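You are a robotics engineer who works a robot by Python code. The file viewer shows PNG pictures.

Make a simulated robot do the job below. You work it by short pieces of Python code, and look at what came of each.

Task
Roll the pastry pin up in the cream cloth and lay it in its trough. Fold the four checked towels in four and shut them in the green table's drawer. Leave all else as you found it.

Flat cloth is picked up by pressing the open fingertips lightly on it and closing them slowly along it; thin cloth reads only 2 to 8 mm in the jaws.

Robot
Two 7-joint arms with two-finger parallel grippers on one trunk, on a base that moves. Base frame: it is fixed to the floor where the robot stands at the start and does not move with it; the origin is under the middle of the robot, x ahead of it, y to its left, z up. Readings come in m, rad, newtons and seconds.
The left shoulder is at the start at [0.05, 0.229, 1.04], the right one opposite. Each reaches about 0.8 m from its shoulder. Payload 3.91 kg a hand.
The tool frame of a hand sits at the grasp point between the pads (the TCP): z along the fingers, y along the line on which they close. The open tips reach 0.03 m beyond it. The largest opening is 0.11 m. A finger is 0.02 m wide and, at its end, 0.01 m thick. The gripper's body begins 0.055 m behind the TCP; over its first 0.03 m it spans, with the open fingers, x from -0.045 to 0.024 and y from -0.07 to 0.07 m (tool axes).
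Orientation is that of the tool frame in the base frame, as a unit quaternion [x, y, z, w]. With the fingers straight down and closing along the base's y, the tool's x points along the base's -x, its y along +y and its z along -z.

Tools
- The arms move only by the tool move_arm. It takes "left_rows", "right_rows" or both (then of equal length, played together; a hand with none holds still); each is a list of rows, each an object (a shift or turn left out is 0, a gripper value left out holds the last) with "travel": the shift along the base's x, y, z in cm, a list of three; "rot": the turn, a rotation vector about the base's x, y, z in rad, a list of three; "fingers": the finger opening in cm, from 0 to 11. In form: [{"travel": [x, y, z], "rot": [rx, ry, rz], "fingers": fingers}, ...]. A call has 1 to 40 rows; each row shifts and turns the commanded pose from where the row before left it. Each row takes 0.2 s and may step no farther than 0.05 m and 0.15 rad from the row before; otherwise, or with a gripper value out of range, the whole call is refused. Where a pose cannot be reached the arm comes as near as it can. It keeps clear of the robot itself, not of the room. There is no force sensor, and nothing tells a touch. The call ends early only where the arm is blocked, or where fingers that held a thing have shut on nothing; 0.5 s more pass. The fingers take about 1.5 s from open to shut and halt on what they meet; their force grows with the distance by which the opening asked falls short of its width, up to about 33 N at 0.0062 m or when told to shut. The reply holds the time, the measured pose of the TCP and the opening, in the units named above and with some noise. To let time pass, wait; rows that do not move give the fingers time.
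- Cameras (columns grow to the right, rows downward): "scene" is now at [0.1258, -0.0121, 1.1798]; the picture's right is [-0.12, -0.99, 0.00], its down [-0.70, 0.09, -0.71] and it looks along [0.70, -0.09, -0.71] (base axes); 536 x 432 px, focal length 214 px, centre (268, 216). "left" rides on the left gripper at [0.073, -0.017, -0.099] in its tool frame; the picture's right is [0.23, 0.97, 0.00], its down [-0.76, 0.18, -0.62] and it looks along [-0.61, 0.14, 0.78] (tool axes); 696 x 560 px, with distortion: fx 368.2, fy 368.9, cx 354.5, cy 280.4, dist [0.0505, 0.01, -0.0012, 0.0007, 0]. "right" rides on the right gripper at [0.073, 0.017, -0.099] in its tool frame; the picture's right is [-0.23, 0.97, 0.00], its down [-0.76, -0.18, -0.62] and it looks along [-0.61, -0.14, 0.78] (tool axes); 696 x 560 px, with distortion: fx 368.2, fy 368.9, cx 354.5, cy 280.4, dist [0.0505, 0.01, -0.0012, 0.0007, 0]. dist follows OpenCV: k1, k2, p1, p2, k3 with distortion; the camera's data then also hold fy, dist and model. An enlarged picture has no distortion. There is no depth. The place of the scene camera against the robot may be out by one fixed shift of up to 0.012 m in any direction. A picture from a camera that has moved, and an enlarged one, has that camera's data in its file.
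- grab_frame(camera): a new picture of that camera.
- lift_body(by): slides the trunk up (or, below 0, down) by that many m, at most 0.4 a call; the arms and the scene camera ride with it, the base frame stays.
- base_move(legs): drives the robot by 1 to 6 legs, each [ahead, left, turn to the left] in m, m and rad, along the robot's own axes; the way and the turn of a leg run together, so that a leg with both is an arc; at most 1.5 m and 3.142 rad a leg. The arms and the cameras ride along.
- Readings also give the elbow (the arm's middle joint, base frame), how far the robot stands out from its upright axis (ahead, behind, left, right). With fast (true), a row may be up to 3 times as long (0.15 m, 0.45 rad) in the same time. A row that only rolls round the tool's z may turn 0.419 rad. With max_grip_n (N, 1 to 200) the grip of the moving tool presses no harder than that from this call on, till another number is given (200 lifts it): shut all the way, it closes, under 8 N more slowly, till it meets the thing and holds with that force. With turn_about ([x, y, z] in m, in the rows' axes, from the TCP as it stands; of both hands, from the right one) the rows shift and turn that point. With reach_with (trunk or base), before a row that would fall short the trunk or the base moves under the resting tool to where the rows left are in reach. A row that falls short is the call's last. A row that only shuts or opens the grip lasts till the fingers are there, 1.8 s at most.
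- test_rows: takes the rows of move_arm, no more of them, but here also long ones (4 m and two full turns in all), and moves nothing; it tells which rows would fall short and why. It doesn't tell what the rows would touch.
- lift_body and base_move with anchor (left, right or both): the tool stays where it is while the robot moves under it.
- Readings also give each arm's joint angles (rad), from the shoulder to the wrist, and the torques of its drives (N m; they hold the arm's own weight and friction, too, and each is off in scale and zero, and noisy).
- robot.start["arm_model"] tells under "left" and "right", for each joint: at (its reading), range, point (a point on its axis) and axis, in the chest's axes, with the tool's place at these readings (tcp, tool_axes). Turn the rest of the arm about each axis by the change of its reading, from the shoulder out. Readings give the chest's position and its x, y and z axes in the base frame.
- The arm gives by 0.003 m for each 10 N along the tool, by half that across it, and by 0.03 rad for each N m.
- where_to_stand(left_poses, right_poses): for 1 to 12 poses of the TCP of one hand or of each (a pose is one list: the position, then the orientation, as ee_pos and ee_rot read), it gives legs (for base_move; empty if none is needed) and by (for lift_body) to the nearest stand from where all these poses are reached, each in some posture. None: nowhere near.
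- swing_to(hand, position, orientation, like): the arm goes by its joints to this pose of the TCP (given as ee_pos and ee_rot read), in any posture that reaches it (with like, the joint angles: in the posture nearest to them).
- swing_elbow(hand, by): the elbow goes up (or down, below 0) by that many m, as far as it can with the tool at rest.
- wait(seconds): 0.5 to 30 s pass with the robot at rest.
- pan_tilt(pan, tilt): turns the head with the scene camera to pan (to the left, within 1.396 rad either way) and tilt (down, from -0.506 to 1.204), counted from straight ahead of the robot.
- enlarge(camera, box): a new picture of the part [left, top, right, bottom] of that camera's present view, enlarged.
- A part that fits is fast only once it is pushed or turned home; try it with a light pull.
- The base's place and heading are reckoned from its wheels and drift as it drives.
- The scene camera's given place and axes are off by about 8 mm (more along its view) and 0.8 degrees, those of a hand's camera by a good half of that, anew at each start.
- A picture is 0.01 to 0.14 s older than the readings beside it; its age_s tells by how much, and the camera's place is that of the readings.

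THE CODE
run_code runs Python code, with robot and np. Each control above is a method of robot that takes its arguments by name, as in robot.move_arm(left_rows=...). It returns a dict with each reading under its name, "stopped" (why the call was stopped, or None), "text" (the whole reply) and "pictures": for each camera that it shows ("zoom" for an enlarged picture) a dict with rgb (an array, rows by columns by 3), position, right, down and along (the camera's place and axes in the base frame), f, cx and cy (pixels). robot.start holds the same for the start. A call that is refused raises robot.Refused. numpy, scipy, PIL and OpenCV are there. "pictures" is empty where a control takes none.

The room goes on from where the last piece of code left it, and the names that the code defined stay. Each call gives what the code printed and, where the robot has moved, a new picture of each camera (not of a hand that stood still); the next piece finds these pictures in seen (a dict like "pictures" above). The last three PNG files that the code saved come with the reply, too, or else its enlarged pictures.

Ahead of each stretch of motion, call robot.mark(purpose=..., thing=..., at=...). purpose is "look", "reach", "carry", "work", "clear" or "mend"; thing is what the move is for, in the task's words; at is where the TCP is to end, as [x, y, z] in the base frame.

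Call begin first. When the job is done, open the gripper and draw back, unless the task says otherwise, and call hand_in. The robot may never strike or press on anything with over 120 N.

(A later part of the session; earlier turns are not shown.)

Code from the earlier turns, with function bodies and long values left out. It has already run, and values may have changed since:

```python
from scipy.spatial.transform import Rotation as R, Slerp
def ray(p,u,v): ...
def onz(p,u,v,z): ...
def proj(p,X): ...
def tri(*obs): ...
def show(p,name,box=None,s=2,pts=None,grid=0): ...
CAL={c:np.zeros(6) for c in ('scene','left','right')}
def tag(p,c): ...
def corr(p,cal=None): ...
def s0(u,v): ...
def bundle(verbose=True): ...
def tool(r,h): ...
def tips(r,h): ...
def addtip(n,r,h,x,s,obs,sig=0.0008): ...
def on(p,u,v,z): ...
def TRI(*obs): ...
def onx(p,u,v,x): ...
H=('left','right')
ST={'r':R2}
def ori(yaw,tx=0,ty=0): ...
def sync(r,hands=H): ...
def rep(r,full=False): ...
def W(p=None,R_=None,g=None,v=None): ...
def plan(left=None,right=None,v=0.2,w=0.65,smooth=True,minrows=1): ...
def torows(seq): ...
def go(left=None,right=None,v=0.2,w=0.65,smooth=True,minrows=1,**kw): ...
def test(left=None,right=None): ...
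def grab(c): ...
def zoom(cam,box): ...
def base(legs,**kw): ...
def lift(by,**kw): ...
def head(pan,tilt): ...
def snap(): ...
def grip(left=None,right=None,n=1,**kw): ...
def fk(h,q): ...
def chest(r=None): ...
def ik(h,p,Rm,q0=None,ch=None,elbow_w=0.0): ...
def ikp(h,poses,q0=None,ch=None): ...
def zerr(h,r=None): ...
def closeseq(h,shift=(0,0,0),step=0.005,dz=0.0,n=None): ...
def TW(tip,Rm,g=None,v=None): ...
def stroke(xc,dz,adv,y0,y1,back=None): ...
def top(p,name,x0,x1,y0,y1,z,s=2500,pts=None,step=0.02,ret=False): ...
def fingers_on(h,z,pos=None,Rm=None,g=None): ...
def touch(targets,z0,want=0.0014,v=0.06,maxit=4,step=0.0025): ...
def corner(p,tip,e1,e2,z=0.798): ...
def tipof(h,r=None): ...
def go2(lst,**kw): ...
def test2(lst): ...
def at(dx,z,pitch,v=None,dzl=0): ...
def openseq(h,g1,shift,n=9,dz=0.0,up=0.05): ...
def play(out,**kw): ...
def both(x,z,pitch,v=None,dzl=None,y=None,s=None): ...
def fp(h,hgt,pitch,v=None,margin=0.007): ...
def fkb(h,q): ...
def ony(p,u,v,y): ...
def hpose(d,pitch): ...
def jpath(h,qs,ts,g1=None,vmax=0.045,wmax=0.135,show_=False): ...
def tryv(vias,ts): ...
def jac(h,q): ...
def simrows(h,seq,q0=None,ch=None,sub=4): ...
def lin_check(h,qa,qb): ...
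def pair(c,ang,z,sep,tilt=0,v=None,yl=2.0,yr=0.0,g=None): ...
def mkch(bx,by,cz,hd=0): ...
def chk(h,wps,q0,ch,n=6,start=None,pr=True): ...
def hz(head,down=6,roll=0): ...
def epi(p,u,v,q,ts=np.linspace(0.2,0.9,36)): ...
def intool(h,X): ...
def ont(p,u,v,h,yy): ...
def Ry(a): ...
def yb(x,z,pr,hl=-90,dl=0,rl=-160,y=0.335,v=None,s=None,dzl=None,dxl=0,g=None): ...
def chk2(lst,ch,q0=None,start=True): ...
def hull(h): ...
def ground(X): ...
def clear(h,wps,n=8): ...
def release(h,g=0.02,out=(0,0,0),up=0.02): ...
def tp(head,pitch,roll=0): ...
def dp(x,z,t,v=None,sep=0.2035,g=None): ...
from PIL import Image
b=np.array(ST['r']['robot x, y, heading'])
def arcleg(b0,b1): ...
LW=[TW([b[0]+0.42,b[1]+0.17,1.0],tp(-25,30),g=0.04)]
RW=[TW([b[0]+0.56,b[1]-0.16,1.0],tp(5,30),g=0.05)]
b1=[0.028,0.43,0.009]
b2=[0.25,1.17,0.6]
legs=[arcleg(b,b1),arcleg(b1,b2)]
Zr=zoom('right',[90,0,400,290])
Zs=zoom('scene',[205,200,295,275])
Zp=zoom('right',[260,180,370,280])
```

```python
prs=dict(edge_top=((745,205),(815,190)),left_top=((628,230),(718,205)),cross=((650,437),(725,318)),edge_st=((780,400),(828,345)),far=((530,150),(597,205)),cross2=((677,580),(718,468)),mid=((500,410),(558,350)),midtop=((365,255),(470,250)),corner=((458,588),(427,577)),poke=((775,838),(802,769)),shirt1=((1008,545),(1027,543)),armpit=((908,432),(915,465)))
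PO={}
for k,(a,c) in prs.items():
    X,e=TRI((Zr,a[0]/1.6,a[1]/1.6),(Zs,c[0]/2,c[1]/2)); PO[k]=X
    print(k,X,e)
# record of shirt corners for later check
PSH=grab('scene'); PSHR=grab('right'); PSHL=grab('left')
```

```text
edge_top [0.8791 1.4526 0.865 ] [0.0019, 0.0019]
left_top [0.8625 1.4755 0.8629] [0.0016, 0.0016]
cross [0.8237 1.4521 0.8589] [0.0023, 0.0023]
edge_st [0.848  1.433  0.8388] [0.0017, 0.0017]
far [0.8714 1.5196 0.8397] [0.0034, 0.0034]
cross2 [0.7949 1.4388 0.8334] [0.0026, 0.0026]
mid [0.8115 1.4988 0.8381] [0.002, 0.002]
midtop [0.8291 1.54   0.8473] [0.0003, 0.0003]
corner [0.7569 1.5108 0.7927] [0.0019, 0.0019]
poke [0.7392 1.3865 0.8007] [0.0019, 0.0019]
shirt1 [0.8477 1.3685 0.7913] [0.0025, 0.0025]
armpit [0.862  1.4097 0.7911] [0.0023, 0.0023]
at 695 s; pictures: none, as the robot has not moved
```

```python
RO=tp(34,28)
wps=[TW([0.825,1.43,0.91],RO,g=0.056),TW([0.843,1.451,0.862],RO,v=0.1),TW([0.854,1.458,0.833],RO,v=0.07)]
chk('right',wps,ST['r']['right_joint angles'],chest())
test(right=wps)
robot.mark(purpose="reach", thing="orange checked towel", at=list(np.round(wps[-1][0] if not isinstance(wps[-1],dict) else wps[-1]['p'],3)))
go(right=wps,v=0.16)
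```

```text
right [0.813 1.422 0.936] [ 1.51  0.48 -1.56  1.47 -2.05  1.31  1.09] [np.float64(0.0), np.float64(0.0), array([0.735, 1.072, 1.111])]
  right [0.831 1.443 0.888] [ 1.44  0.39 -1.59  1.29 -2.09  1.2   1.04] [np.float64(0.0), np.float64(0.0), array([0.726, 1.096, 1.088])]
  right [0.842 1.45  0.859] [ 1.39  0.35 -1.6   1.19 -2.1   1.13  1.  ] [np.float64(0.0), np.float64(0.0), array([0.72 , 1.107, 1.074])]
every row is in reach
t 697.7 stopped=None base=[0.2544, 1.1618, 0.622] chest z 1.127
 left [0.4859 1.5411 1.025 ] err [ 0.1 -0.4  0.2] mm, 0.000 rad, grip 0.0405, q [1.51, 1.06, -1.25, 2.33, -1.79, 1.42, 0.83]
 right [0.8429 1.4491 0.8593] err [ 0.6 -1.  -0.2] mm, 0.004 rad, grip 0.0556, q [1.38, 0.35, -1.58, 1.19, -2.12, 1.14, 1.0]
 ! right joints allow a turn about the tool's z of: [2.443, -4.014]
at 698 s; pictures: scene, right
```

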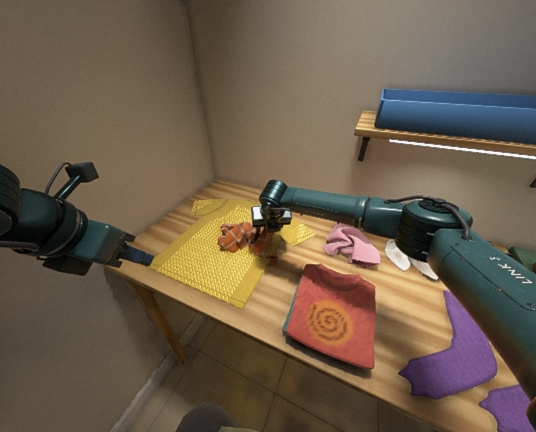

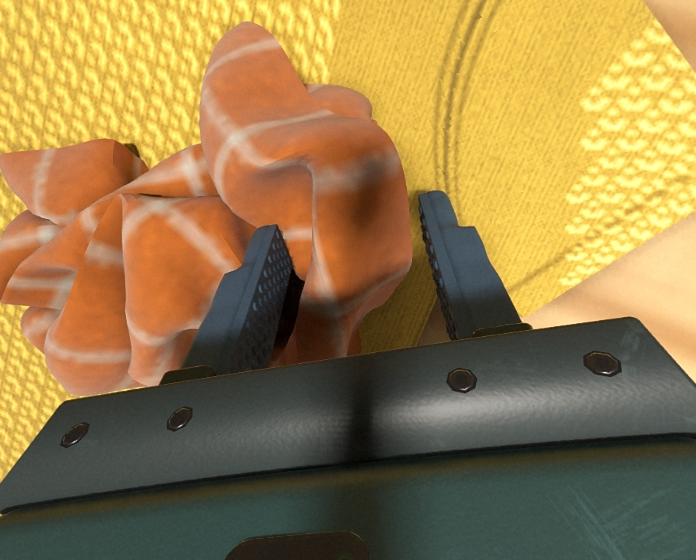

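```python
grip(right=0)
robot.mark(purpose="carry", thing="orange checked towel", at=[0.815,1.445,0.985])
go(right=[TW([0.83,1.452,0.96],RO)],v=0.1)
Zs=zoom('scene',[140,160,330,315]); show(Zs,'a_s.png',s=2)
```

```text
t 702.8 stopped=None base=[0.2544, 1.1618, 0.622] chest z 1.127
 left [0.486  1.5411 1.025 ] err [ 0.2 -0.4  0.2] mm, 0.000 rad, grip 0.0405, q [1.51, 1.06, -1.25, 2.33, -1.79, 1.42, 0.83]
 right [0.8427 1.4493 0.8593] err [ 0.4 -0.8 -0.2] mm, 0.004 rad, grip 0.0030, q [1.38, 0.35, -1.58, 1.19, -2.12, 1.14, 1.0]
 ! right joints allow a turn about the tool's z of: [2.443, -4.014]
t 705.0 stopped=None base=[0.2544, 1.1618, 0.622] chest z 1.127
 left [0.486 1.541 1.025] err [ 0.2 -0.5  0.2] mm, 0.000 rad, grip 0.0405, q [1.51, 1.06, -1.25, 2.33, -1.79, 1.42, 0.83]
 right [0.8191 1.4435 0.9862] err [ 0.8 -0.6 -0.3] mm, 0.005 rad, grip 0.0030, q [1.59, 0.4, -1.51, 1.37, -1.98, 1.37, 1.02]
 ! right joints allow a turn about the tool's z of: [2.094, -4.014]
at 706 s; pictures: scene, right, a_s.png
```

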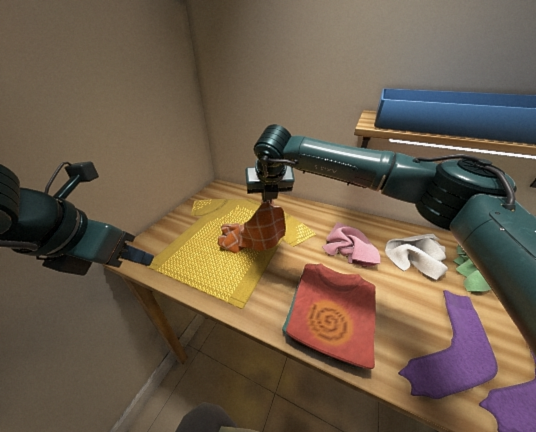

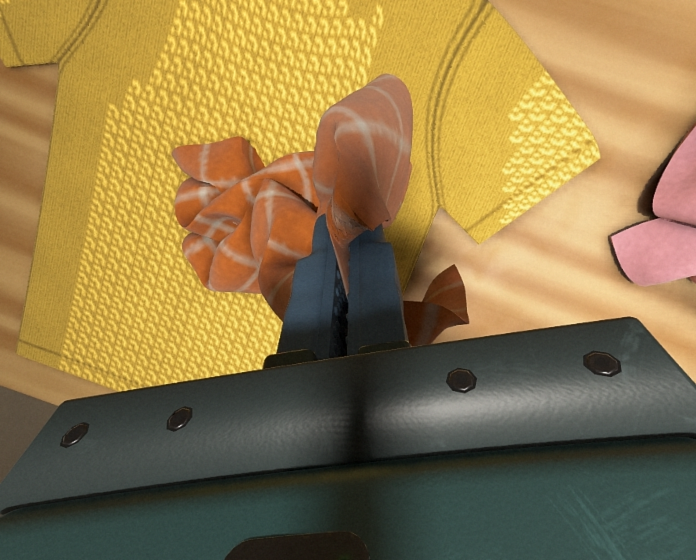

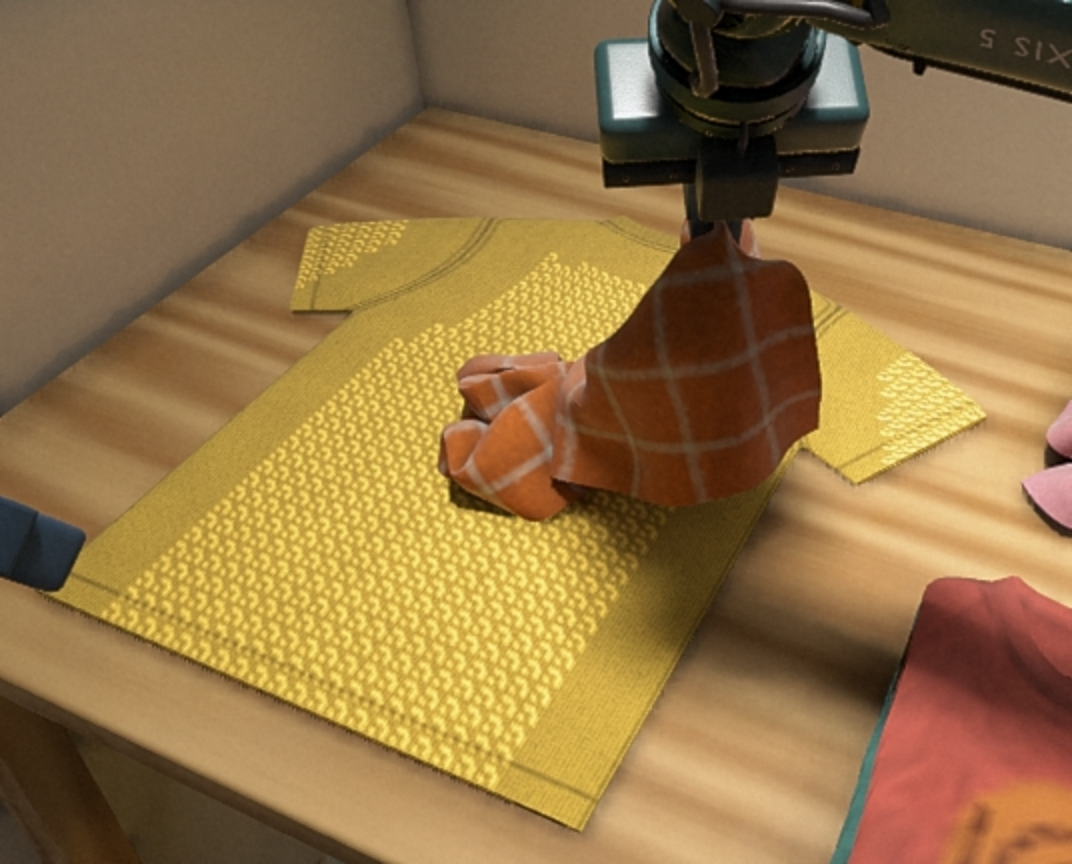

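```python
wps=[TW([0.805,1.465,1.07],RO),TW([0.745,1.44,1.18],tp(36,30))]
chk('right',wps,ST['r']['right_joint angles'],chest())
robot.mark(purpose="carry", thing="orange checked towel", at=[0.733,1.431,1.35])
go(right=wps,v=0.16)
lift(0.148)
Zs=zoom('scene',[140,130,380,330]); show(Zs,'a_s.png',s=2)
```

```text
right [0.793 1.457 1.096] [ 1.77  0.31 -1.43  1.28 -1.86  1.55  0.98] [np.float64(0.0), np.float64(0.0), array([0.715, 1.116, 1.189])]
  right [0.733 1.431 1.206] [ 1.96  0.31 -1.33  1.38 -1.74  1.74  1.03] [np.float64(0.0), np.float64(0.0), array([0.701, 1.106, 1.245])]
t 709.4 stopped=None base=[0.2544, 1.1618, 0.622] chest z 1.127
 left [0.486  1.5411 1.0249] err [ 0.2 -0.4  0.1] mm, 0.000 rad, grip 0.0405, q [1.51, 1.06, -1.25, 2.33, -1.79, 1.42, 0.83]
 right [0.7325 1.4308 1.2061] err [-0.4 -0.4  0.1] mm, 0.005 rad, grip 0.0030, q [1.96, 0.31, -1.32, 1.38, -1.74, 1.75, 1.03]
 ! right joints allow a turn about the tool's z of: [1.92, -4.014]
t 712.0 stopped=None base=[0.2544, 1.1618, 0.622] chest z 1.276
 left [0.4861 1.5415 1.1723] err [0. 0. 0.] mm, 0.000 rad, grip 0.0405, q [1.51, 1.06, -1.25, 2.33, -1.8, 1.42, 0.83]
 right [0.7331 1.431  1.3534] err [0. 0. 0.] mm, 0.000 rad, grip 0.0030, q [1.96, 0.31, -1.33, 1.38, -1.74, 1.74, 1.04]
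at 713 s; pictures: scene, right, left, a_s.png
```

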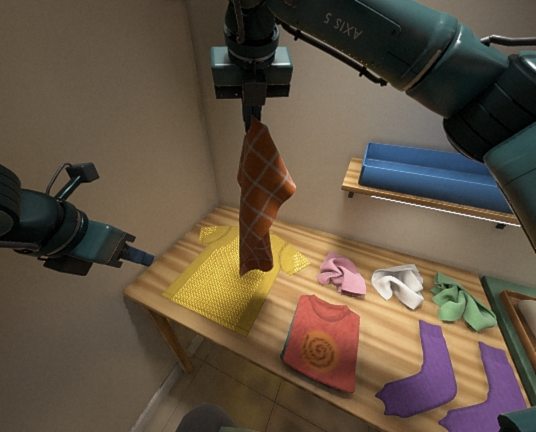

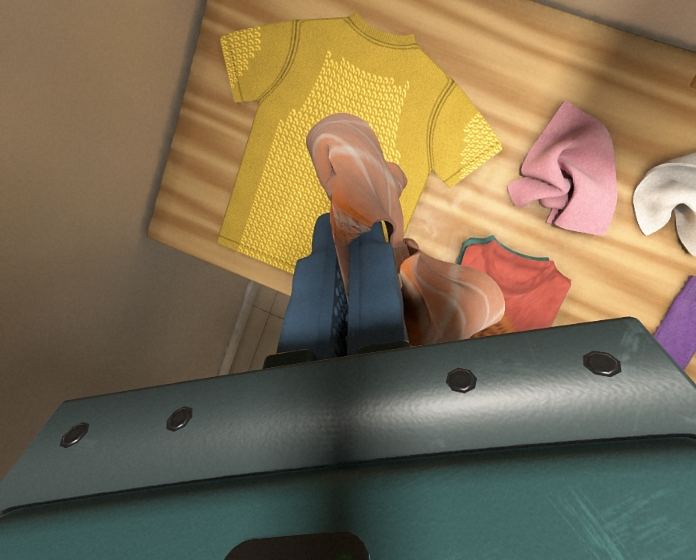

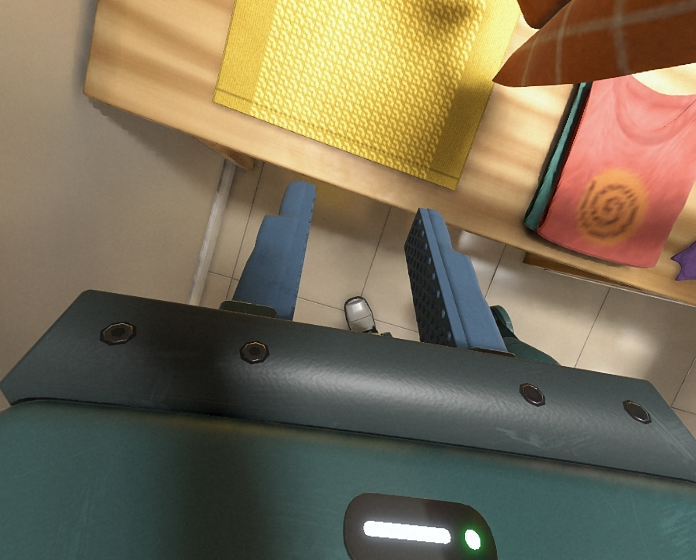

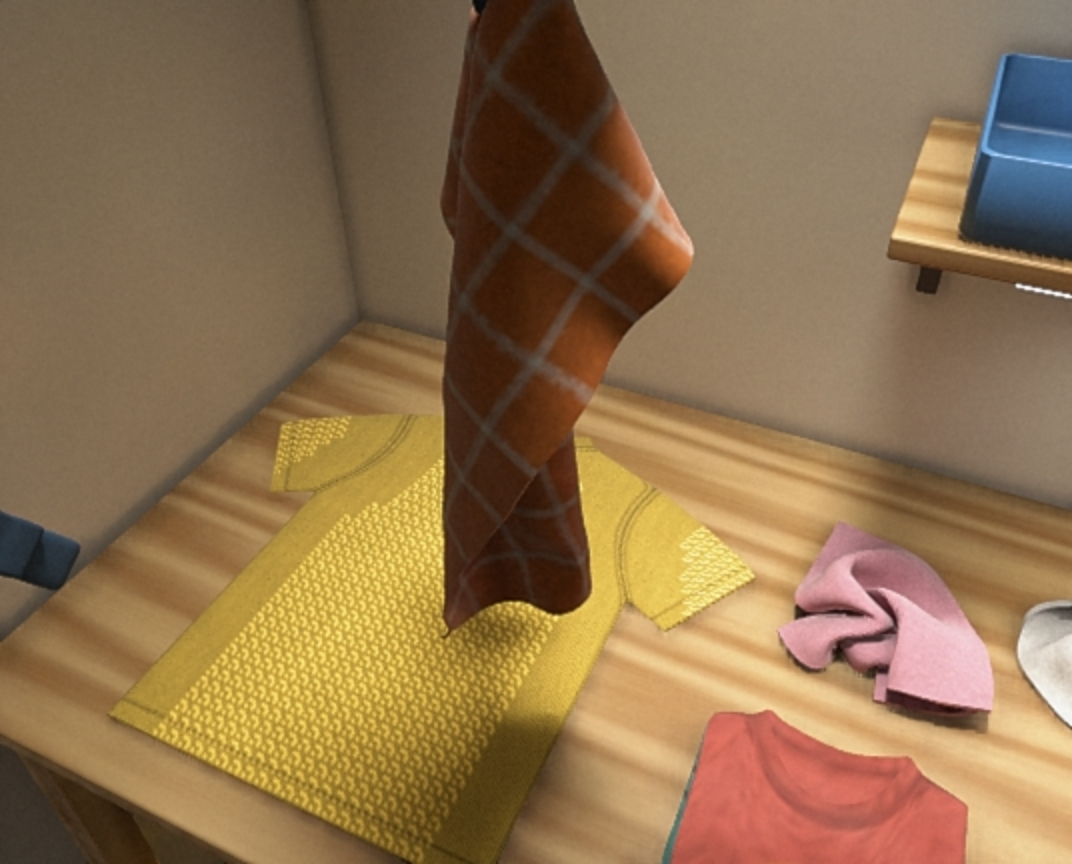

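```python
b=np.array(ST['r']['robot x, y, heading'])
leg=arcleg(b,[0.195,0.44,0.0]); print(leg)
robot.mark(purpose="carry", thing="orange checked towel", at=[0.74,0.38,1.353])
base([leg])
print(ST['r']['robot x, y, heading'],tipof('right'),tipof('left'))
```

```text
[-0.2819522608036875, -0.6799040782508691, -0.622]
t 720.3 stopped=None base=[0.1888, 0.4488, -0.009] chest z 1.276
 left [0.6009 0.618  1.1729] err [0. 0. 0.] mm, 0.000 rad, grip 0.0405, q [1.51, 1.06, -1.25, 2.33, -1.79, 1.42, 0.83]
 right [0.7353 0.3835 1.3539] err [0. 0. 0.] mm, 0.000 rad, grip 0.0030, q [1.96, 0.31, -1.33, 1.38, -1.74, 1.74, 1.03]
[0.1888, 0.4488, -0.009] [0.75020721 0.38335312 1.3278663 ] [0.61437511 0.61139714 1.14692263]
at 721 s; pictures: scene, right, left
```

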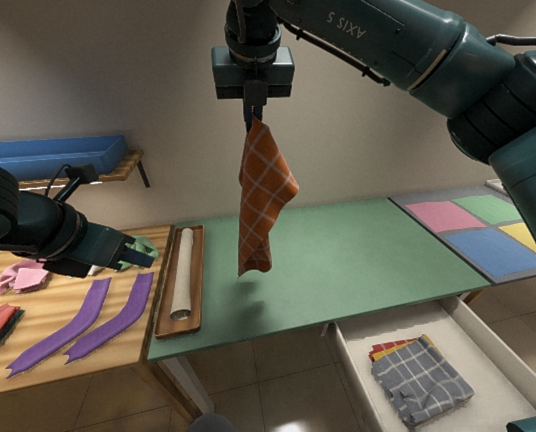

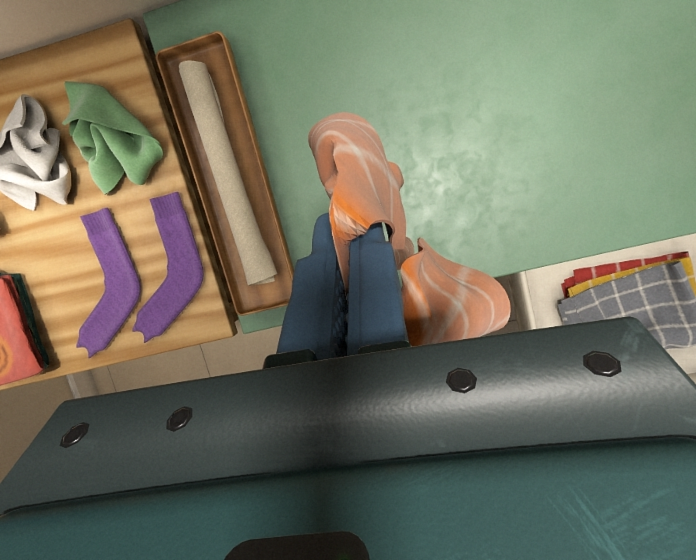

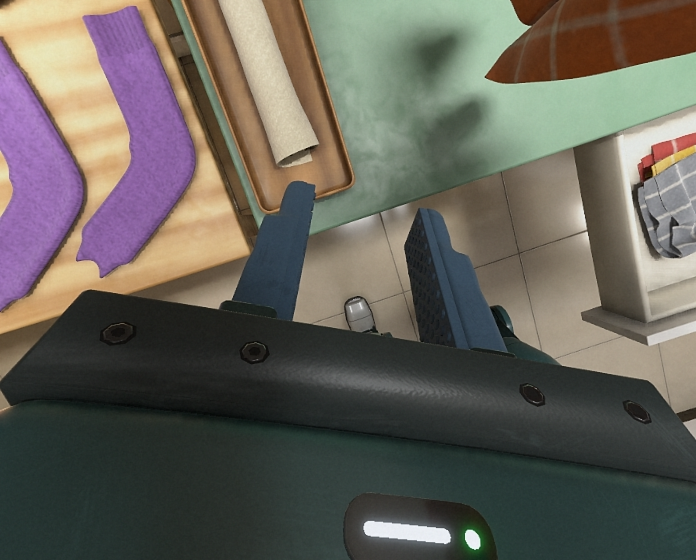

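```python
Zs=zoom('scene',[190,110,350,290]); show(Zs,'a_s.png',s=2)
Zb=zoom('scene',[225,225,295,285]); show(Zb,'a_b.png',s=1.6)
Zl=zoom('left',[460,0,696,130]); show(Zl,'a_l.png',s=1.5)
pl=grab('left'); ps=grab('scene')
print('edge L',[np.round(on(pl,u,v,0.797),3) for u,v in [(320,232),(450,189),(575,147),(680,112)]])
print('edge S',[np.round(on(corr(ps),u,v,0.797),3) for u,v in [(150,358),(240,339),(330,319),(490,284)]])
print('trough',np.round(on(pl,354,183,0.815),3),np.round(on(pl,305,0,0.815),3))
print('panel',np.round(on(pl,582,312,0.76),3),np.round(on(pl,647,336,0.76),3),np.round(on(pl,690,320,0.76),3))
```

```text
edge L [array([0.601, 0.628, 0.797]), array([0.611, 0.441, 0.797]), array([0.62 , 0.262, 0.797]), array([0.626, 0.116, 0.797])]
edge S [array([0.586, 0.69 , 0.797]), array([0.598, 0.449, 0.797]), array([0.614, 0.171, 0.797]), array([ 0.649, -0.441,  0.797])]
trough [0.65  0.569 0.815] [0.856 0.573 0.815]
panel [0.368 0.26  0.76 ] [0.299 0.162 0.76 ] [0.306 0.09  0.76 ]
at 724 s; pictures: a_s.png, a_b.png, a_l.png
```

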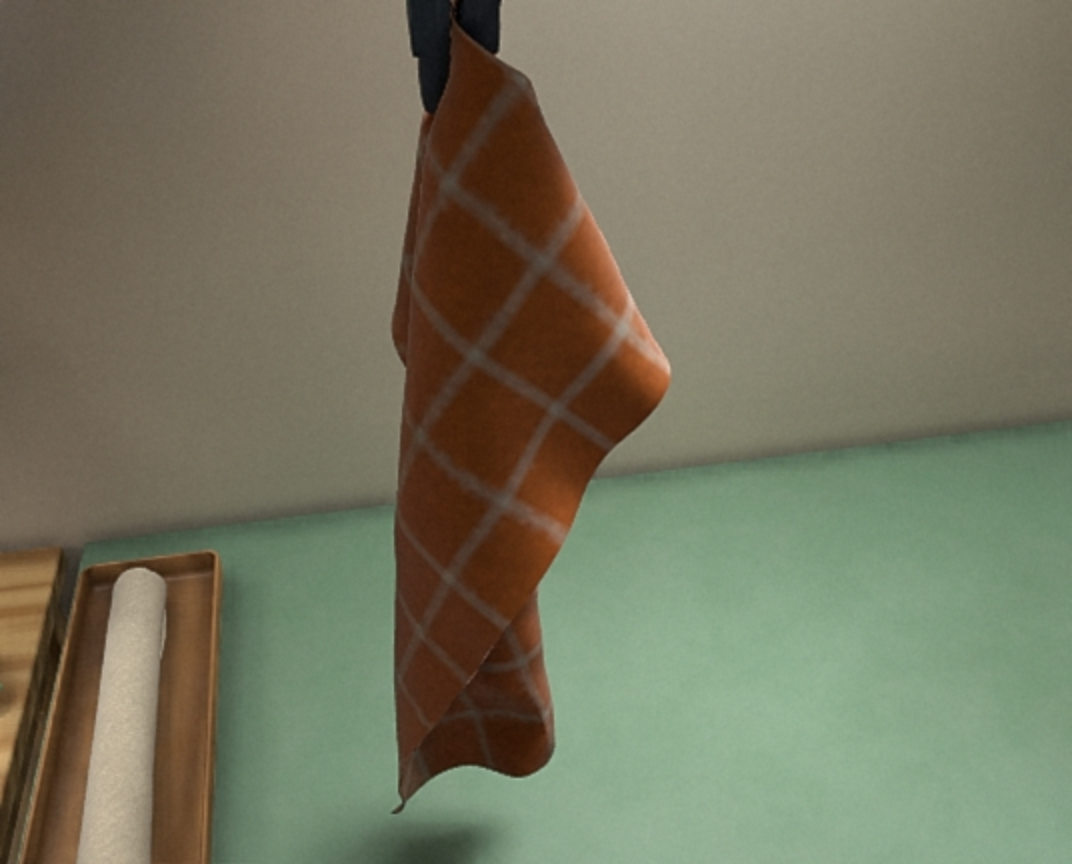

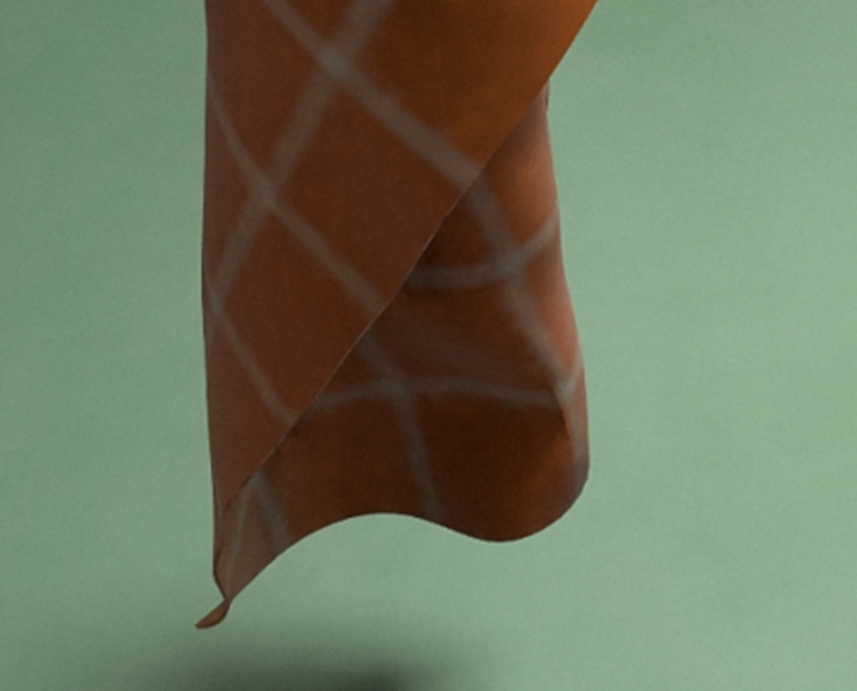

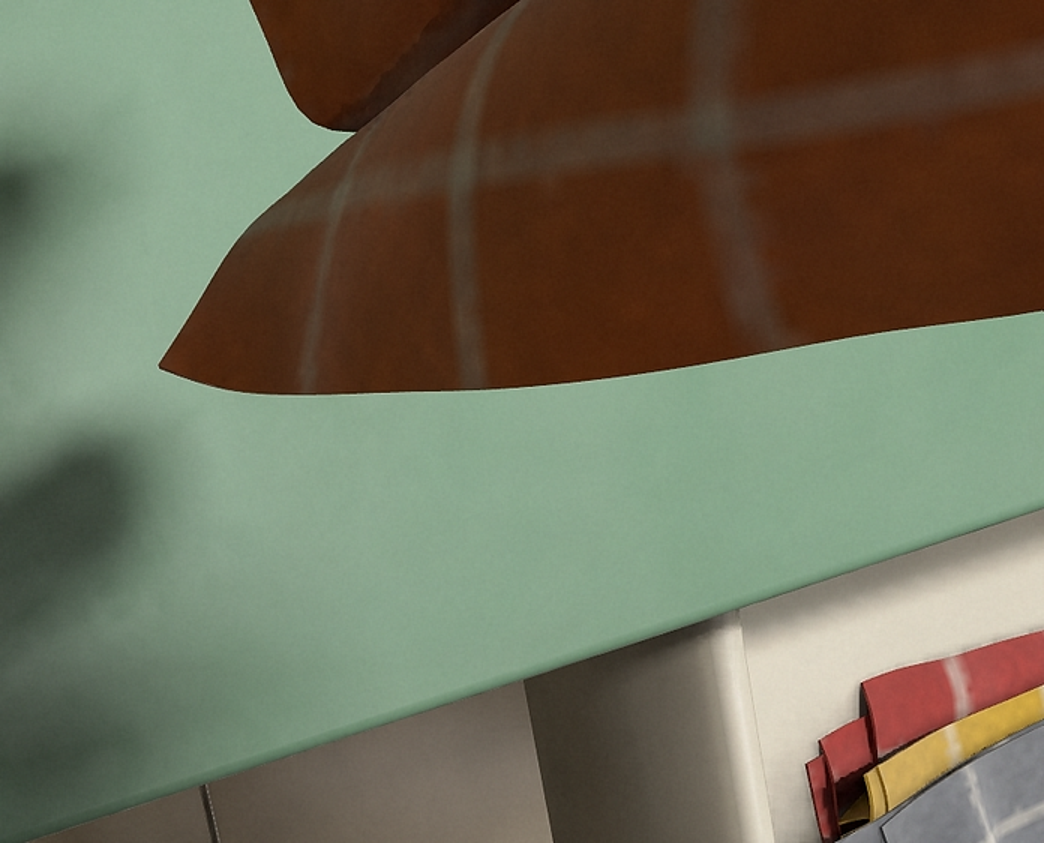

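```python
prs=dict(C=((197,627),(160,366)),A1=((220,530),(308,392)),A2=((292,422),(472,388)),A3=((385,310),(780,348)),B1=((285,545),(250,228)),X2=((212,292),(470,160)),X3=((268,203),(715,125)))
PC={}
for k,(a,c) in prs.items():
    X,e=TRI((Zb,a[0]/1.6,a[1]/1.6),(Zl,c[0]/1.5,c[1]/1.5)); PC[k]=X
    print(k,X,e)
for a,c in [('C','A1'),('A1','A2'),('A2','A3'),('C','B1'),('A2','X2'),('A3','X3'),('X2','X3')]:
    d=PC[c]-PC[a]; print(a,c,np.round(np.linalg.norm(d),4),np.round(d/np.linalg.norm(d),2))
print('grip-C',np.linalg.norm(tipof('right')-PC['C']))
```

```text
C [0.6953 0.4398 0.9411] [0.0036, 0.0036]
A1 [0.6791 0.4348 0.9886] [0.0023, 0.0023]
A2 [0.6724 0.4209 1.0209] [0.0093, 0.0093]
A3 [0.662  0.4011 1.0605] [0.0113, 0.0113]
B1 [0.716  0.417  0.9418] [0.0036, 0.0036]
X2 [0.6981 0.4334 1.0402] [0.0062, 0.0062]
X3 [0.6877 0.4207 1.0723] [0.0084, 0.0084]
C A1 0.0504 [-0.32 -0.1   0.94]
A1 A2 0.0358 [-0.19 -0.39  0.9 ]
A2 A3 0.0455 [-0.23 -0.44  0.87]
C B1 0.0308 [ 0.67 -0.74  0.02]
A2 X2 0.0345 [0.75 0.36 0.56]
A3 X3 0.0344 [0.75 0.57 0.34]
X2 X3 0.0361 [-0.29 -0.35  0.89]
grip-C 0.39470143608923347
at 724 s; pictures: none, as the robot has not moved
```

```python
from PIL import ImageDraw
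Zc=zoom('scene',[228,248,268,282]); Zl2=zoom('left',[478,10,590,100])
def projz(p,X):
    p=corr(p) if p.get('cam')=='scene' else p
    d=np.asarray(X)-p['position']; return (p['cx']+p['f']*(d@p['right'])/(d@p['along']), p['cy']+p['f']*(d@p['down'])/(d@p['along']))
def rayz(p,u,v):
    p=corr(p) if p.get('cam')=='scene' else p
    d=p['along']+p['right']*(u-p['cx'])/p['f']+p['down']*(v-p['cy'])/p['f']; return p['position'],d/np.linalg.norm(d)
im=np.clip((Zc['rgb']/255.)**0.6*255,0,255).astype('uint8'); I=Image.fromarray(im).resize((1072,864),Image.BICUBIC); D=ImageDraw.Draw(I)
for k,(u,v) in dict(C=(160,366),A1=(308,392),A2=(472,388),B1=(250,228),X1=(340,190),X2=(470,160),A3=(780,348)).items():
    o,d=rayz(Zl,u/1.5,v/1.5)
    pts=[tuple(2*np.array(projz(Zc,o+t*d))) for t in (0.25,0.55)]
    D.line(pts,fill=(0,255,255)); q=2*np.array(projz(Zc,o+0.36*d)); D.text(tuple(q),k,fill=(255,255,0))
I.save('a_b.png')
im=np.clip((Zl2['rgb']/255.)**0.6*255,0,255).astype('uint8'); Image.fromarray(im).resize((1044,840),Image.BICUBIC).save('a_l.png')
```

```text
at 724 s; pictures: a_b.png, a_l.png
```

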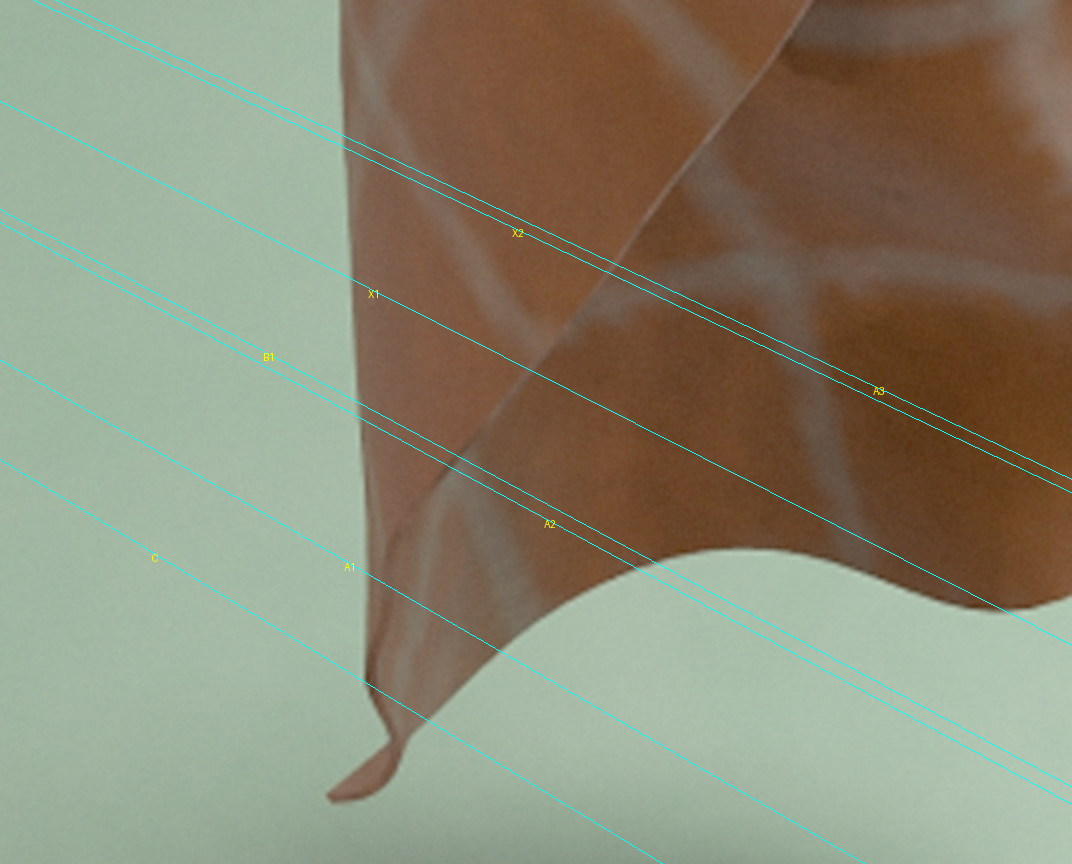

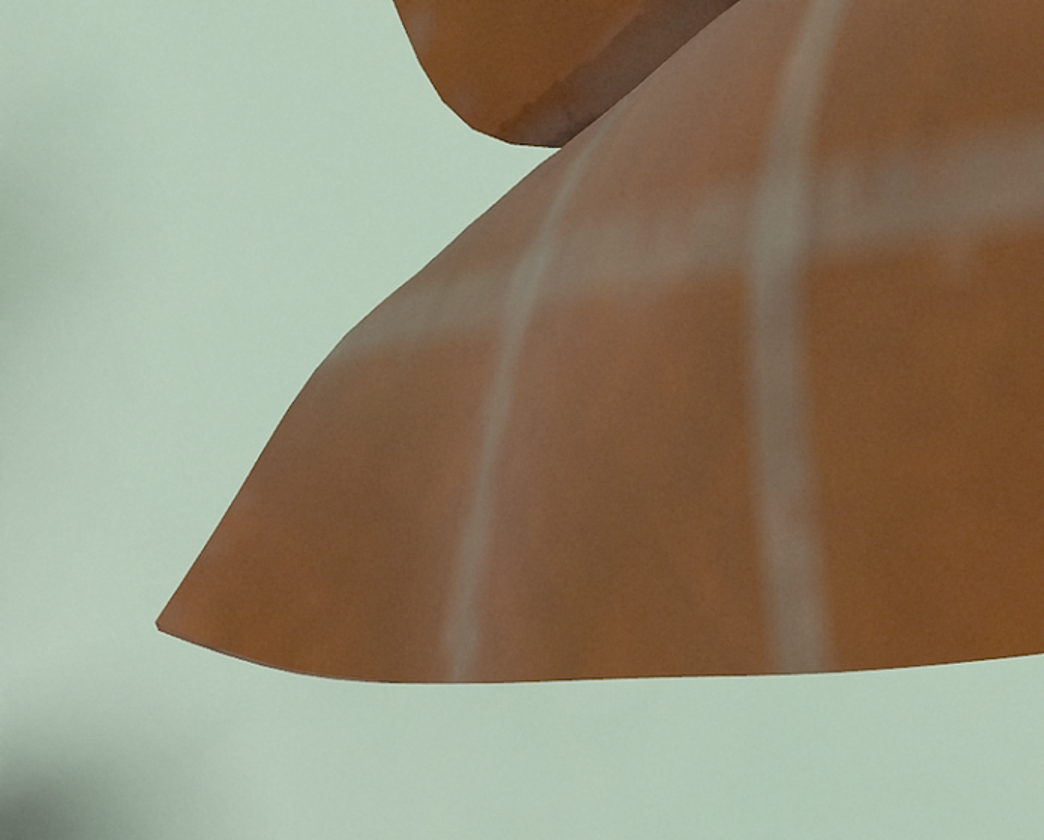

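```python
prs=dict(C=((328,797),(157,625)),A1=((385,715),(458,682)),A2=((388,545),(805,672)),B1=((530,622),(335,345)),X1=((452,485),(520,295)))
PC={}
for k,(a,c) in prs.items():
    X,e=TRI((Zc,a[0]/2,a[1]/2),(Zl2,c[0]/1.5,c[1]/1.5)); PC[k]=X
    print(k,X,e, np.round(2*np.array(projz(Zc,X))), np.round(1.5*np.array(projz(Zl2,X))))
for a,c in [('C','A1'),('A1','A2'),('C','B1'),('A1','X1'),('B1','X1')]:
    d=PC[c]-PC[a]; print(a,c,np.round(np.linalg.norm(d),4),np.round(d/np.linalg.norm(d),2))
print(Zc.keys(), Zc['position'], corr(Zc)['position'])
```

```text
C [0.6956 0.44   0.9411] [0.0036, 0.0036] [345. 767.] [ 84. 703.]
A1 [0.6774 0.4325 0.9768] [0.003, 0.003] [400. 688.] [384. 761.]
A2 [0.6643 0.4303 1.0187] [0.0025, 0.0025] [400. 522.] [728. 755.]
B1 [0.7168 0.4164 0.9396] [0.0035, 0.0035] [545. 594.] [263. 426.]
X1 [0.7059 0.4233 0.9786] [0.004, 0.004] [469. 450.] [438. 389.]
C A1 0.0408 [-0.45 -0.18  0.88]
A1 A2 0.044 [-0.3  -0.05  0.95]
C B1 0.0318 [ 0.67 -0.74 -0.05]
A1 X1 0.03 [ 0.95 -0.31  0.06]
B1 X1 0.0411 [-0.27  0.17  0.95]
dict_keys(['position', 'right', 'down', 'along', 'f', 'cx', 'cy', 'age_s', 'rgb', 'cam']) [0.3253 0.4309 1.4289] [0.31827535 0.42130839 1.43824252]
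at 724 s; pictures: none, as the robot has not moved
```

```python
from scipy.spatial.transform import Rotation as Rot
def frame(eB,eA):
    z=np.array(eB,float); z/=np.linalg.norm(z); x=np.array(eA,float); x=x-z*(x@z); x/=np.linalg.norm(x)
    return Rot.from_matrix(np.c_[x,np.cross(z,x),z])
eB=np.array([np.cos(np.radians(-35)),np.sin(np.radians(-35)),0.08]); eA=np.array([-0.42,-0.12,0.9])
RG=frame(eB,eA); print(RG.as_matrix().round(2))
for ro in (-25,-18,18,25): print(ro,(hz(-35,-5,ro).inv()*RG).magnitude())
a_,b_=0.39,0.8
PG=(1-a_)*(1-b_)*PC['C']+a_*(1-b_)*PC['A1']+(1-a_)*b_*PC['B1']+a_*b_*PC['X1']; print(PG)
zt=RG.as_matrix()[:,2]
wps=[TW(PG-0.075*zt,RG,g=0.04),TW(PG,RG)]
q=chk('left',wps,ST['r']['left_joint angles'],chest(),n=10)
test(left=wps)
print(clear('left',wps))
```

```text
[[-0.26 -0.52  0.82]
 [-0.24 -0.78 -0.57]
 [ 0.94 -0.35  0.08]]
-25 0.7899225352459519
-18 0.6677561813195965
18 0.040093390829073414
25 0.08310843930918119
[0.7077396 0.4226878 0.9548526]
  left [0.622 0.483 0.946] [-0.11  0.33 -0.61  1.76 -2.74 -0.18 -0.55] [np.float64(0.0), np.float64(0.0), array([0.227, 0.767, 0.979])]
  left [0.683 0.44  0.952] [ 0.08  0.19 -0.64  1.57 -2.75 -0.13 -0.55] [np.float64(0.0), np.float64(0.0), array([0.285, 0.723, 0.971])]
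left hand would fall short: row 2, 3, 4 (row 2: joint 5 at its end (1 is at the shoulder); short by 0.05 m and 0.227 rad; another posture of the arm reaches the last pose; with reach_with the robot looks for a place from which the rows are in reach)
   left [0.622 0.483 0.946] clear 0.096 [0.625 0.58  0.924]
   left [0.683 0.44  0.952] clear 0.069 [0.596 0.509 0.866]
None
at 724 s; pictures: scene
```

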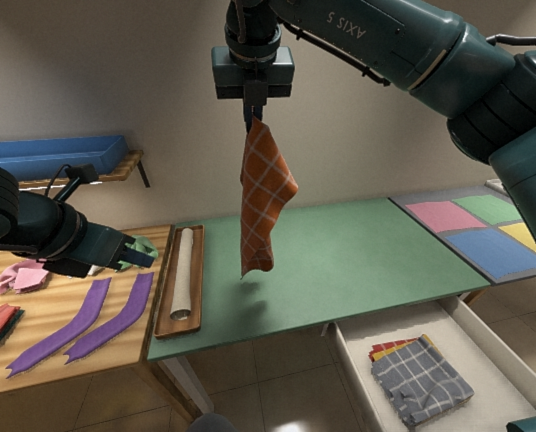

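```python
import io,contextlib
T0=tipof('right').copy(); R0=Rot.from_quat(ST['r']['right_ee_rot'])
def plan(psi,T):
    Y=Rot.from_euler('z',psi,degrees=True)
    pg=np.array(T)+Y.apply(PG-T0); rg=Y*RG; z=rg.as_matrix()[:,2]
    return [TW(T,Y*R0)],[TW(pg-0.075*z,rg,g=0.04),TW(pg,rg)],pg,rg
for psi,T in [(-55,(0.70,0.33,1.42)),(-50,(0.68,0.33,1.40)),(-40,(0.70,0.33,1.42)),(35,(0.78,0.40,1.42)),(25,(0.78,0.38,1.42)),(0,(0.75,0.383,1.45))]:
    rw,lw,pg,rg=plan(psi,T)
    print('psi',psi,T,pg.round(3))
    chk('right',rw,ST['r']['right_joint angles'],chest())
    hd=-35+psi
    ex=[TW([0.69,0.445,1.2],hz((hd-92)/2,20,-80)),TW([0.69,0.445,1.33],hz(-92,45,-180))]
    chk('left',lw+ex,ST['r']['left_joint angles'],chest(),n=10)
    test(left=lw)
```

```text
psi -55 (0.7, 0.33, 1.42) [0.708 0.387 1.047]
  right [0.692 0.342 1.446] [ 2.45  0.08 -1.92  0.98 -1.25  1.96  1.65] [np.float64(0.0), np.float64(0.0), array([0.446, 0.213, 1.51 ])]
  left [0.708 0.492 1.039] [ 0.53  0.26 -0.38  1.19 -1.1   1.32 -1.89] [np.float64(0.0), np.float64(0.0), array([0.414, 0.747, 1.025])]
  left [0.708 0.417 1.045] [ 0.56  0.13 -0.45  1.18 -1.17  1.2  -1.87] [np.float64(0.0), np.float64(0.0), array([0.425, 0.708, 1.024])]
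  left [0.69  0.473 1.21 ] [ 0.99  0.52 -0.7   1.62 -1.24  1.19  0.61] [np.float64(0.0), np.float64(0.0), array([0.484, 0.819, 1.138])]
  left [0.691 0.466 1.351] [ 1.65  0.41 -0.97  1.34 -1.2   1.55  2.61] [np.float64(0.0), np.float64(0.0), array([0.535, 0.783, 1.309])]
Traceback (most recent call last):
  File "code244", line 14, in <module>
    test(left=lw)
    ~~~~^^^^^^^^^
  File "code10", line 84, in test
    out=plan(left,right,v=0.6,w=2.0,smooth=False)
TypeError: plan() got an unexpected keyword argument 'v'
at 724 s; pictures: none, as the robot has not moved
```

```python
cplan=plan
import linecache
src=''.join(linecache.getlines('code10'))
i0=src.index('def plan('); i1=src.index('def torows(')
exec(src[i0:i1],globals())
print(R, type(H), type(CAL))
for psi,T in [(-55,(0.70,0.33,1.42)),(-50,(0.68,0.33,1.40)),(-45,(0.70,0.33,1.42)),(35,(0.78,0.40,1.42)),(25,(0.78,0.38,1.42))]:
    rw,lw,pg,rg=cplan(psi,T)
    print('psi',psi,T,pg.round(3))
    chk('right',rw,ST['r']['right_joint angles'],chest())
    hd=-35+psi
    ex=[TW([0.69,0.445,1.2],hz((hd-92)/2,20,-80)),TW([0.69,0.445,1.33],hz(-92,45,-180))]
    chk('left',lw+ex,ST['r']['left_joint angles'],chest(),n=10)
    test(left=lw,right=rw)
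```

```text
<class 'scipy.spatial.transform._rotation.Rotation'> <class 'tuple'> <class 'dict'>
psi -55 (0.7, 0.33, 1.42) [0.708 0.387 1.047]
  right [0.692 0.342 1.446] [ 2.45  0.08 -1.92  0.98 -1.25  1.96  1.65] [np.float64(0.0), np.float64(0.0), array([0.446, 0.213, 1.51 ])]
  left [0.708 0.492 1.039] [ 0.53  0.26 -0.38  1.19 -1.1   1.32 -1.89] [np.float64(0.0), np.float64(0.0), array([0.414, 0.747, 1.025])]
  left [0.708 0.417 1.045] [ 0.56  0.13 -0.45  1.18 -1.17  1.2  -1.87] [np.float64(0.0), np.float64(0.0), array([0.425, 0.708, 1.024])]
  left [0.69  0.473 1.21 ] [ 0.99  0.52 -0.7   1.62 -1.24  1.19  0.61] [np.float64(0.0), np.float64(0.0), array([0.484, 0.819, 1.138])]
  left [0.691 0.466 1.351] [ 1.65  0.41 -0.97  1.34 -1.2   1.55  2.61] [np.float64(0.0), np.float64(0.0), array([0.535, 0.783, 1.309])]
every row is in reach
psi -50 (0.68, 0.33, 1.4) [0.683 0.388 1.027]
  right [0.671 0.342 1.426] [ 2.41  0.2  -1.79  1.22 -1.31  1.96  1.73] [np.float64(0.0), np.float64(0.0), array([0.45 , 0.176, 1.502])]
  left [0.674 0.492 1.019] [ 1.11  0.69 -1.77  1.39 -2.78 -0.87  0.4 ] [np.float64(0.0), np.float64(0.0), array([0.47 , 0.856, 1.16 ])]
  left [0.68  0.418 1.025] [ 1.11  0.52 -1.74  1.35 -2.75 -0.75  0.38] [np.float64(0.0), np.float64(0.0), array([0.494, 0.812, 1.148])]
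  left [0.689 0.473 1.21 ] [ 2.2   0.49 -2.52  1.66 -2.47 -0.76  2.51] [np.float64(0.0), np.float64(0.0), array([0.48 , 0.812, 1.427])]
  left [0.691 0.466 1.351] [ 2.15  0.5  -1.8   1.34 -0.53  1.18  2.3 ] [np.float64(0.0), np.float64(0.0), array([0.484, 0.806, 1.425])]
every row is in reach
psi -45 (0.7, 0.33, 1.42) [0.698 0.388 1.047]
  right [0.69  0.341 1.446] [ 2.39  0.16 -1.75  1.09 -1.38  1.96  1.56] [np.float64(0.0), np.float64(0.0), array([0.454, 0.186, 1.499])]
  left [0.68  0.491 1.039] [ 0.32  0.29 -0.32  1.49 -1.19  1.09 -1.8 ] [np.float64(0.0), np.float64(0.0), array([0.358, 0.758, 0.998])]
  left [0.693 0.417 1.045] [ 0.4   0.16 -0.43  1.42 -1.28  0.99 -1.78] [np.float64(0.0), np.float64(0.0), array([0.382, 0.716, 1.   ])]
  left [0.688 0.473 1.21 ] [ 0.9   0.47 -0.57  1.7  -1.42  1.21  0.73] [np.float64(0.0), np.float64(0.0), array([0.475, 0.807, 1.113])]
  left [0.691 0.466 1.351] [ 1.55  0.33 -0.77  1.34 -1.35  1.67  2.65] [np.float64(0.0), np.float64(0.0), array([0.543, 0.762, 1.283])]
every row is in reach
psi 35 (0.78, 0.4, 1.42) [0.723 0.408 1.047]
  right [0.768 0.392 1.446] [ 2.05  0.17 -1.17  0.85 -1.58  1.72  0.15] [np.float64(0.0), np.float64(0.0), array([0.511, 0.183, 1.426])]
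  left [0.618 0.408 1.039] [ 1.65 -0.35 -2.51  1.82 -2.81  1.96  2.27] [np.float64(0.009), np.float64(0.065), array([0.531, 0.557, 1.282])]
  left [0.693 0.408 1.045] [ 1.67 -0.32 -2.52  1.64 -2.81  1.8   2.22] [np.float64(0.005), np.float64(0.048), array([0.535, 0.566, 1.287])]
  left [0.67  0.465 1.21 ] [ 1.63  0.81 -1.63  2.2  -2.59  0.66  2.55] [np.float64(0.0), np.float64(0.0), array([0.475, 0.885, 1.287])]
  left [0.691 0.466 1.351] [ 1.89  0.5  -1.38  1.34 -0.88  1.34  2.49] [np.float64(0.0), np.float64(0.0), array([0.512, 0.807, 1.367])]
every row is in reach
psi 25 (0.78, 0.38, 1.42) [0.725 0.398 1.047]
  right [0.766 0.374 1.446] [ 2.07  0.21 -1.21  0.92 -1.62  1.73  0.33] [np.float64(0.0), np.float64(0.0), array([0.508, 0.17 , 1.428])]
  left [0.622 0.416 1.039] [ 1.72 -0.35 -2.52  1.91 -2.81  1.93  2.31] [np.float64(0.012), np.float64(0.122), array([0.53 , 0.557, 1.301])]
  left [0.695 0.403 1.045] [ 1.75 -0.32 -2.52  1.7  -2.81  1.7   2.24] [np.float64(0.015), np.float64(0.148), array([0.533, 0.566, 1.311])]
  left [0.672 0.467 1.21 ] [ 0.97  0.68 -0.88  2.16 -2.29  0.9   1.83] [np.float64(0.0), np.float64(0.0), array([0.461, 0.857, 1.144])]
  left [0.691 0.466 1.351] [ 1.53  0.31 -0.72  1.34 -1.39  1.7   2.66] [np.float64(0.0), np.float64(0.0), array([0.545, 0.756, 1.277])]
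left hand would fall short: row 3, 4 (row 3: joint 3, 5 at its end (1 is at the shoulder); short by 0.024 m and 0.122 rad; another posture of the arm reaches the last pose; with reach_with the robot looks for a place from which the rows are in reach)
at 724 s; pictures: scene
```

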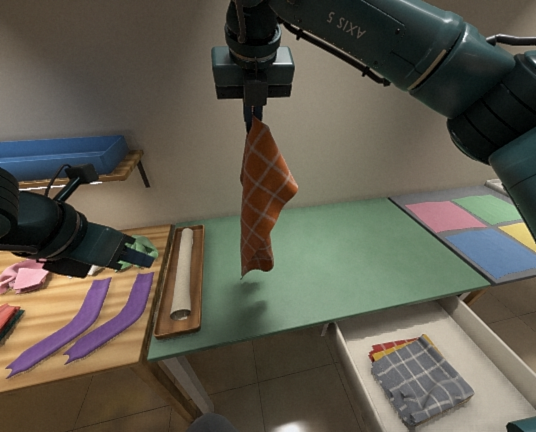

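```python
rw,lw,pg,rg=cplan(-55,(0.70,0.33,1.385))
z=rg.as_matrix()[:,2]
lws=[TW([0.68,0.56,1.09],hz(-78,38,10)),TW(pg-0.075*z,rg,g=0.04)]
rws=[TW([0.72,0.35,1.36],Rot.from_euler('z',-30,degrees=True)*R0),rw[0]]
chk('right',rws,ST['r']['right_joint angles'],chest())
chk('left',lws+lw[1:],ST['r']['left_joint angles'],chest(),n=10)
clear('left',lws)
rr=test(left=lws,right=rws)
if 'every row' in rr['text']:
    robot.mark(purpose="reach", thing="corner of the orange checked towel", at=[float(x) for x in np.round(lws[-1]['p'],3)])
    go(left=lws,right=rws,v=0.15,w=0.5)
```

```text
right [0.707 0.358 1.386] [ 2.11  0.25 -1.43  1.31 -1.67  1.96  1.49] [np.float64(0.0), np.float64(0.0), array([0.502, 0.158, 1.434])]
  right [0.692 0.342 1.411] [ 2.36  0.15 -1.82  1.13 -1.34  1.96  1.77] [np.float64(0.0), np.float64(0.0), array([0.463, 0.191, 1.492])]
  left [0.675 0.583 1.108] [ 0.98  0.94 -0.96  1.82 -1.31  1.02 -0.9 ] [np.float64(0.0), np.float64(0.0), array([0.414, 0.917, 1.176])]
  left [0.708 0.492 1.004] [ 0.61  0.36 -0.67  1.07 -0.81  1.23 -2.09] [np.float64(0.0), np.float64(0.0), array([0.427, 0.774, 1.043])]
  left [0.708 0.417 1.01 ] [ 0.64  0.23 -0.73  1.06 -0.86  1.11 -2.07] [np.float64(0.0), np.float64(0.0), array([0.439, 0.734, 1.04 ])]
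   left [0.675 0.583 1.108] clear 0.269 [0.646 0.69  1.097]
   left [0.708 0.492 1.004] clear 0.070 [0.715 0.61  0.917]
every row is in reach
t 729.3 stopped=None base=[0.1887, 0.4487, -0.009] chest z 1.275
 left [0.7075 0.4918 1.0038] err [-0.4 -0.2  0.2] mm, 0.004 rad, grip 0.0405, q [0.67, 0.42, -0.83, 1.07, -0.65, 1.18, -2.16]
 right [0.6907 0.3416 1.4114] err [-0.9 -0.7  0.4] mm, 0.005 rad, grip 0.0030, q [2.47, 0.11, -2.02, 1.13, -1.17, 1.85, 1.73]
 ! left joints allow a turn about the tool's z of: [0.873, -5.76] | right joints allow a turn about the tool's z of: [1.396, -4.712]
at 730 s; pictures: scene, right, left
```

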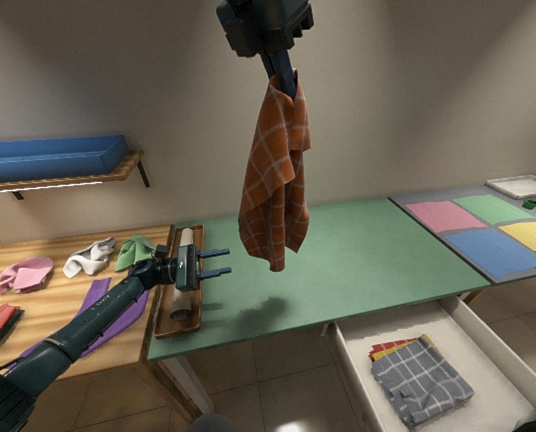

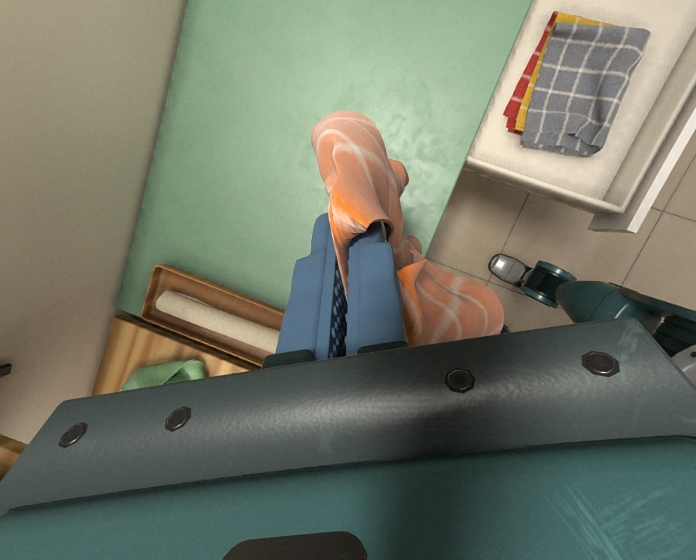

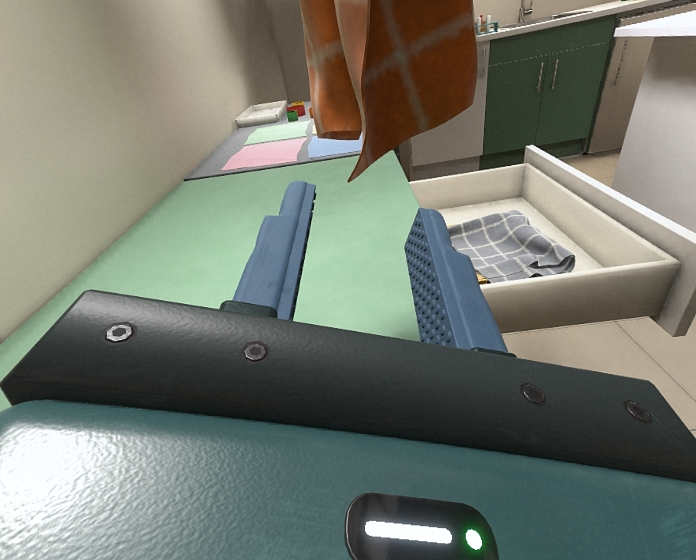

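```python
def gam(p,name,s,g=0.65):
    im=np.clip((p['rgb']/255.)**g*255,0,255).astype('uint8'); h,w=im.shape[:2]
    Image.fromarray(im).resize((int(w*s),int(h*s)),Image.BICUBIC).save(name)
_=zoom('scene',[215,215,295,280])
Zc=zoom('scene',[215,215,295,280]); Zl2=zoom('left',[270,0,500,200])
gam(Zc,'a_b.png',2); gam(Zl2,'a_l.png',1.5)
```

```text
at 730 s; pictures: a_b.png, a_l.png
```

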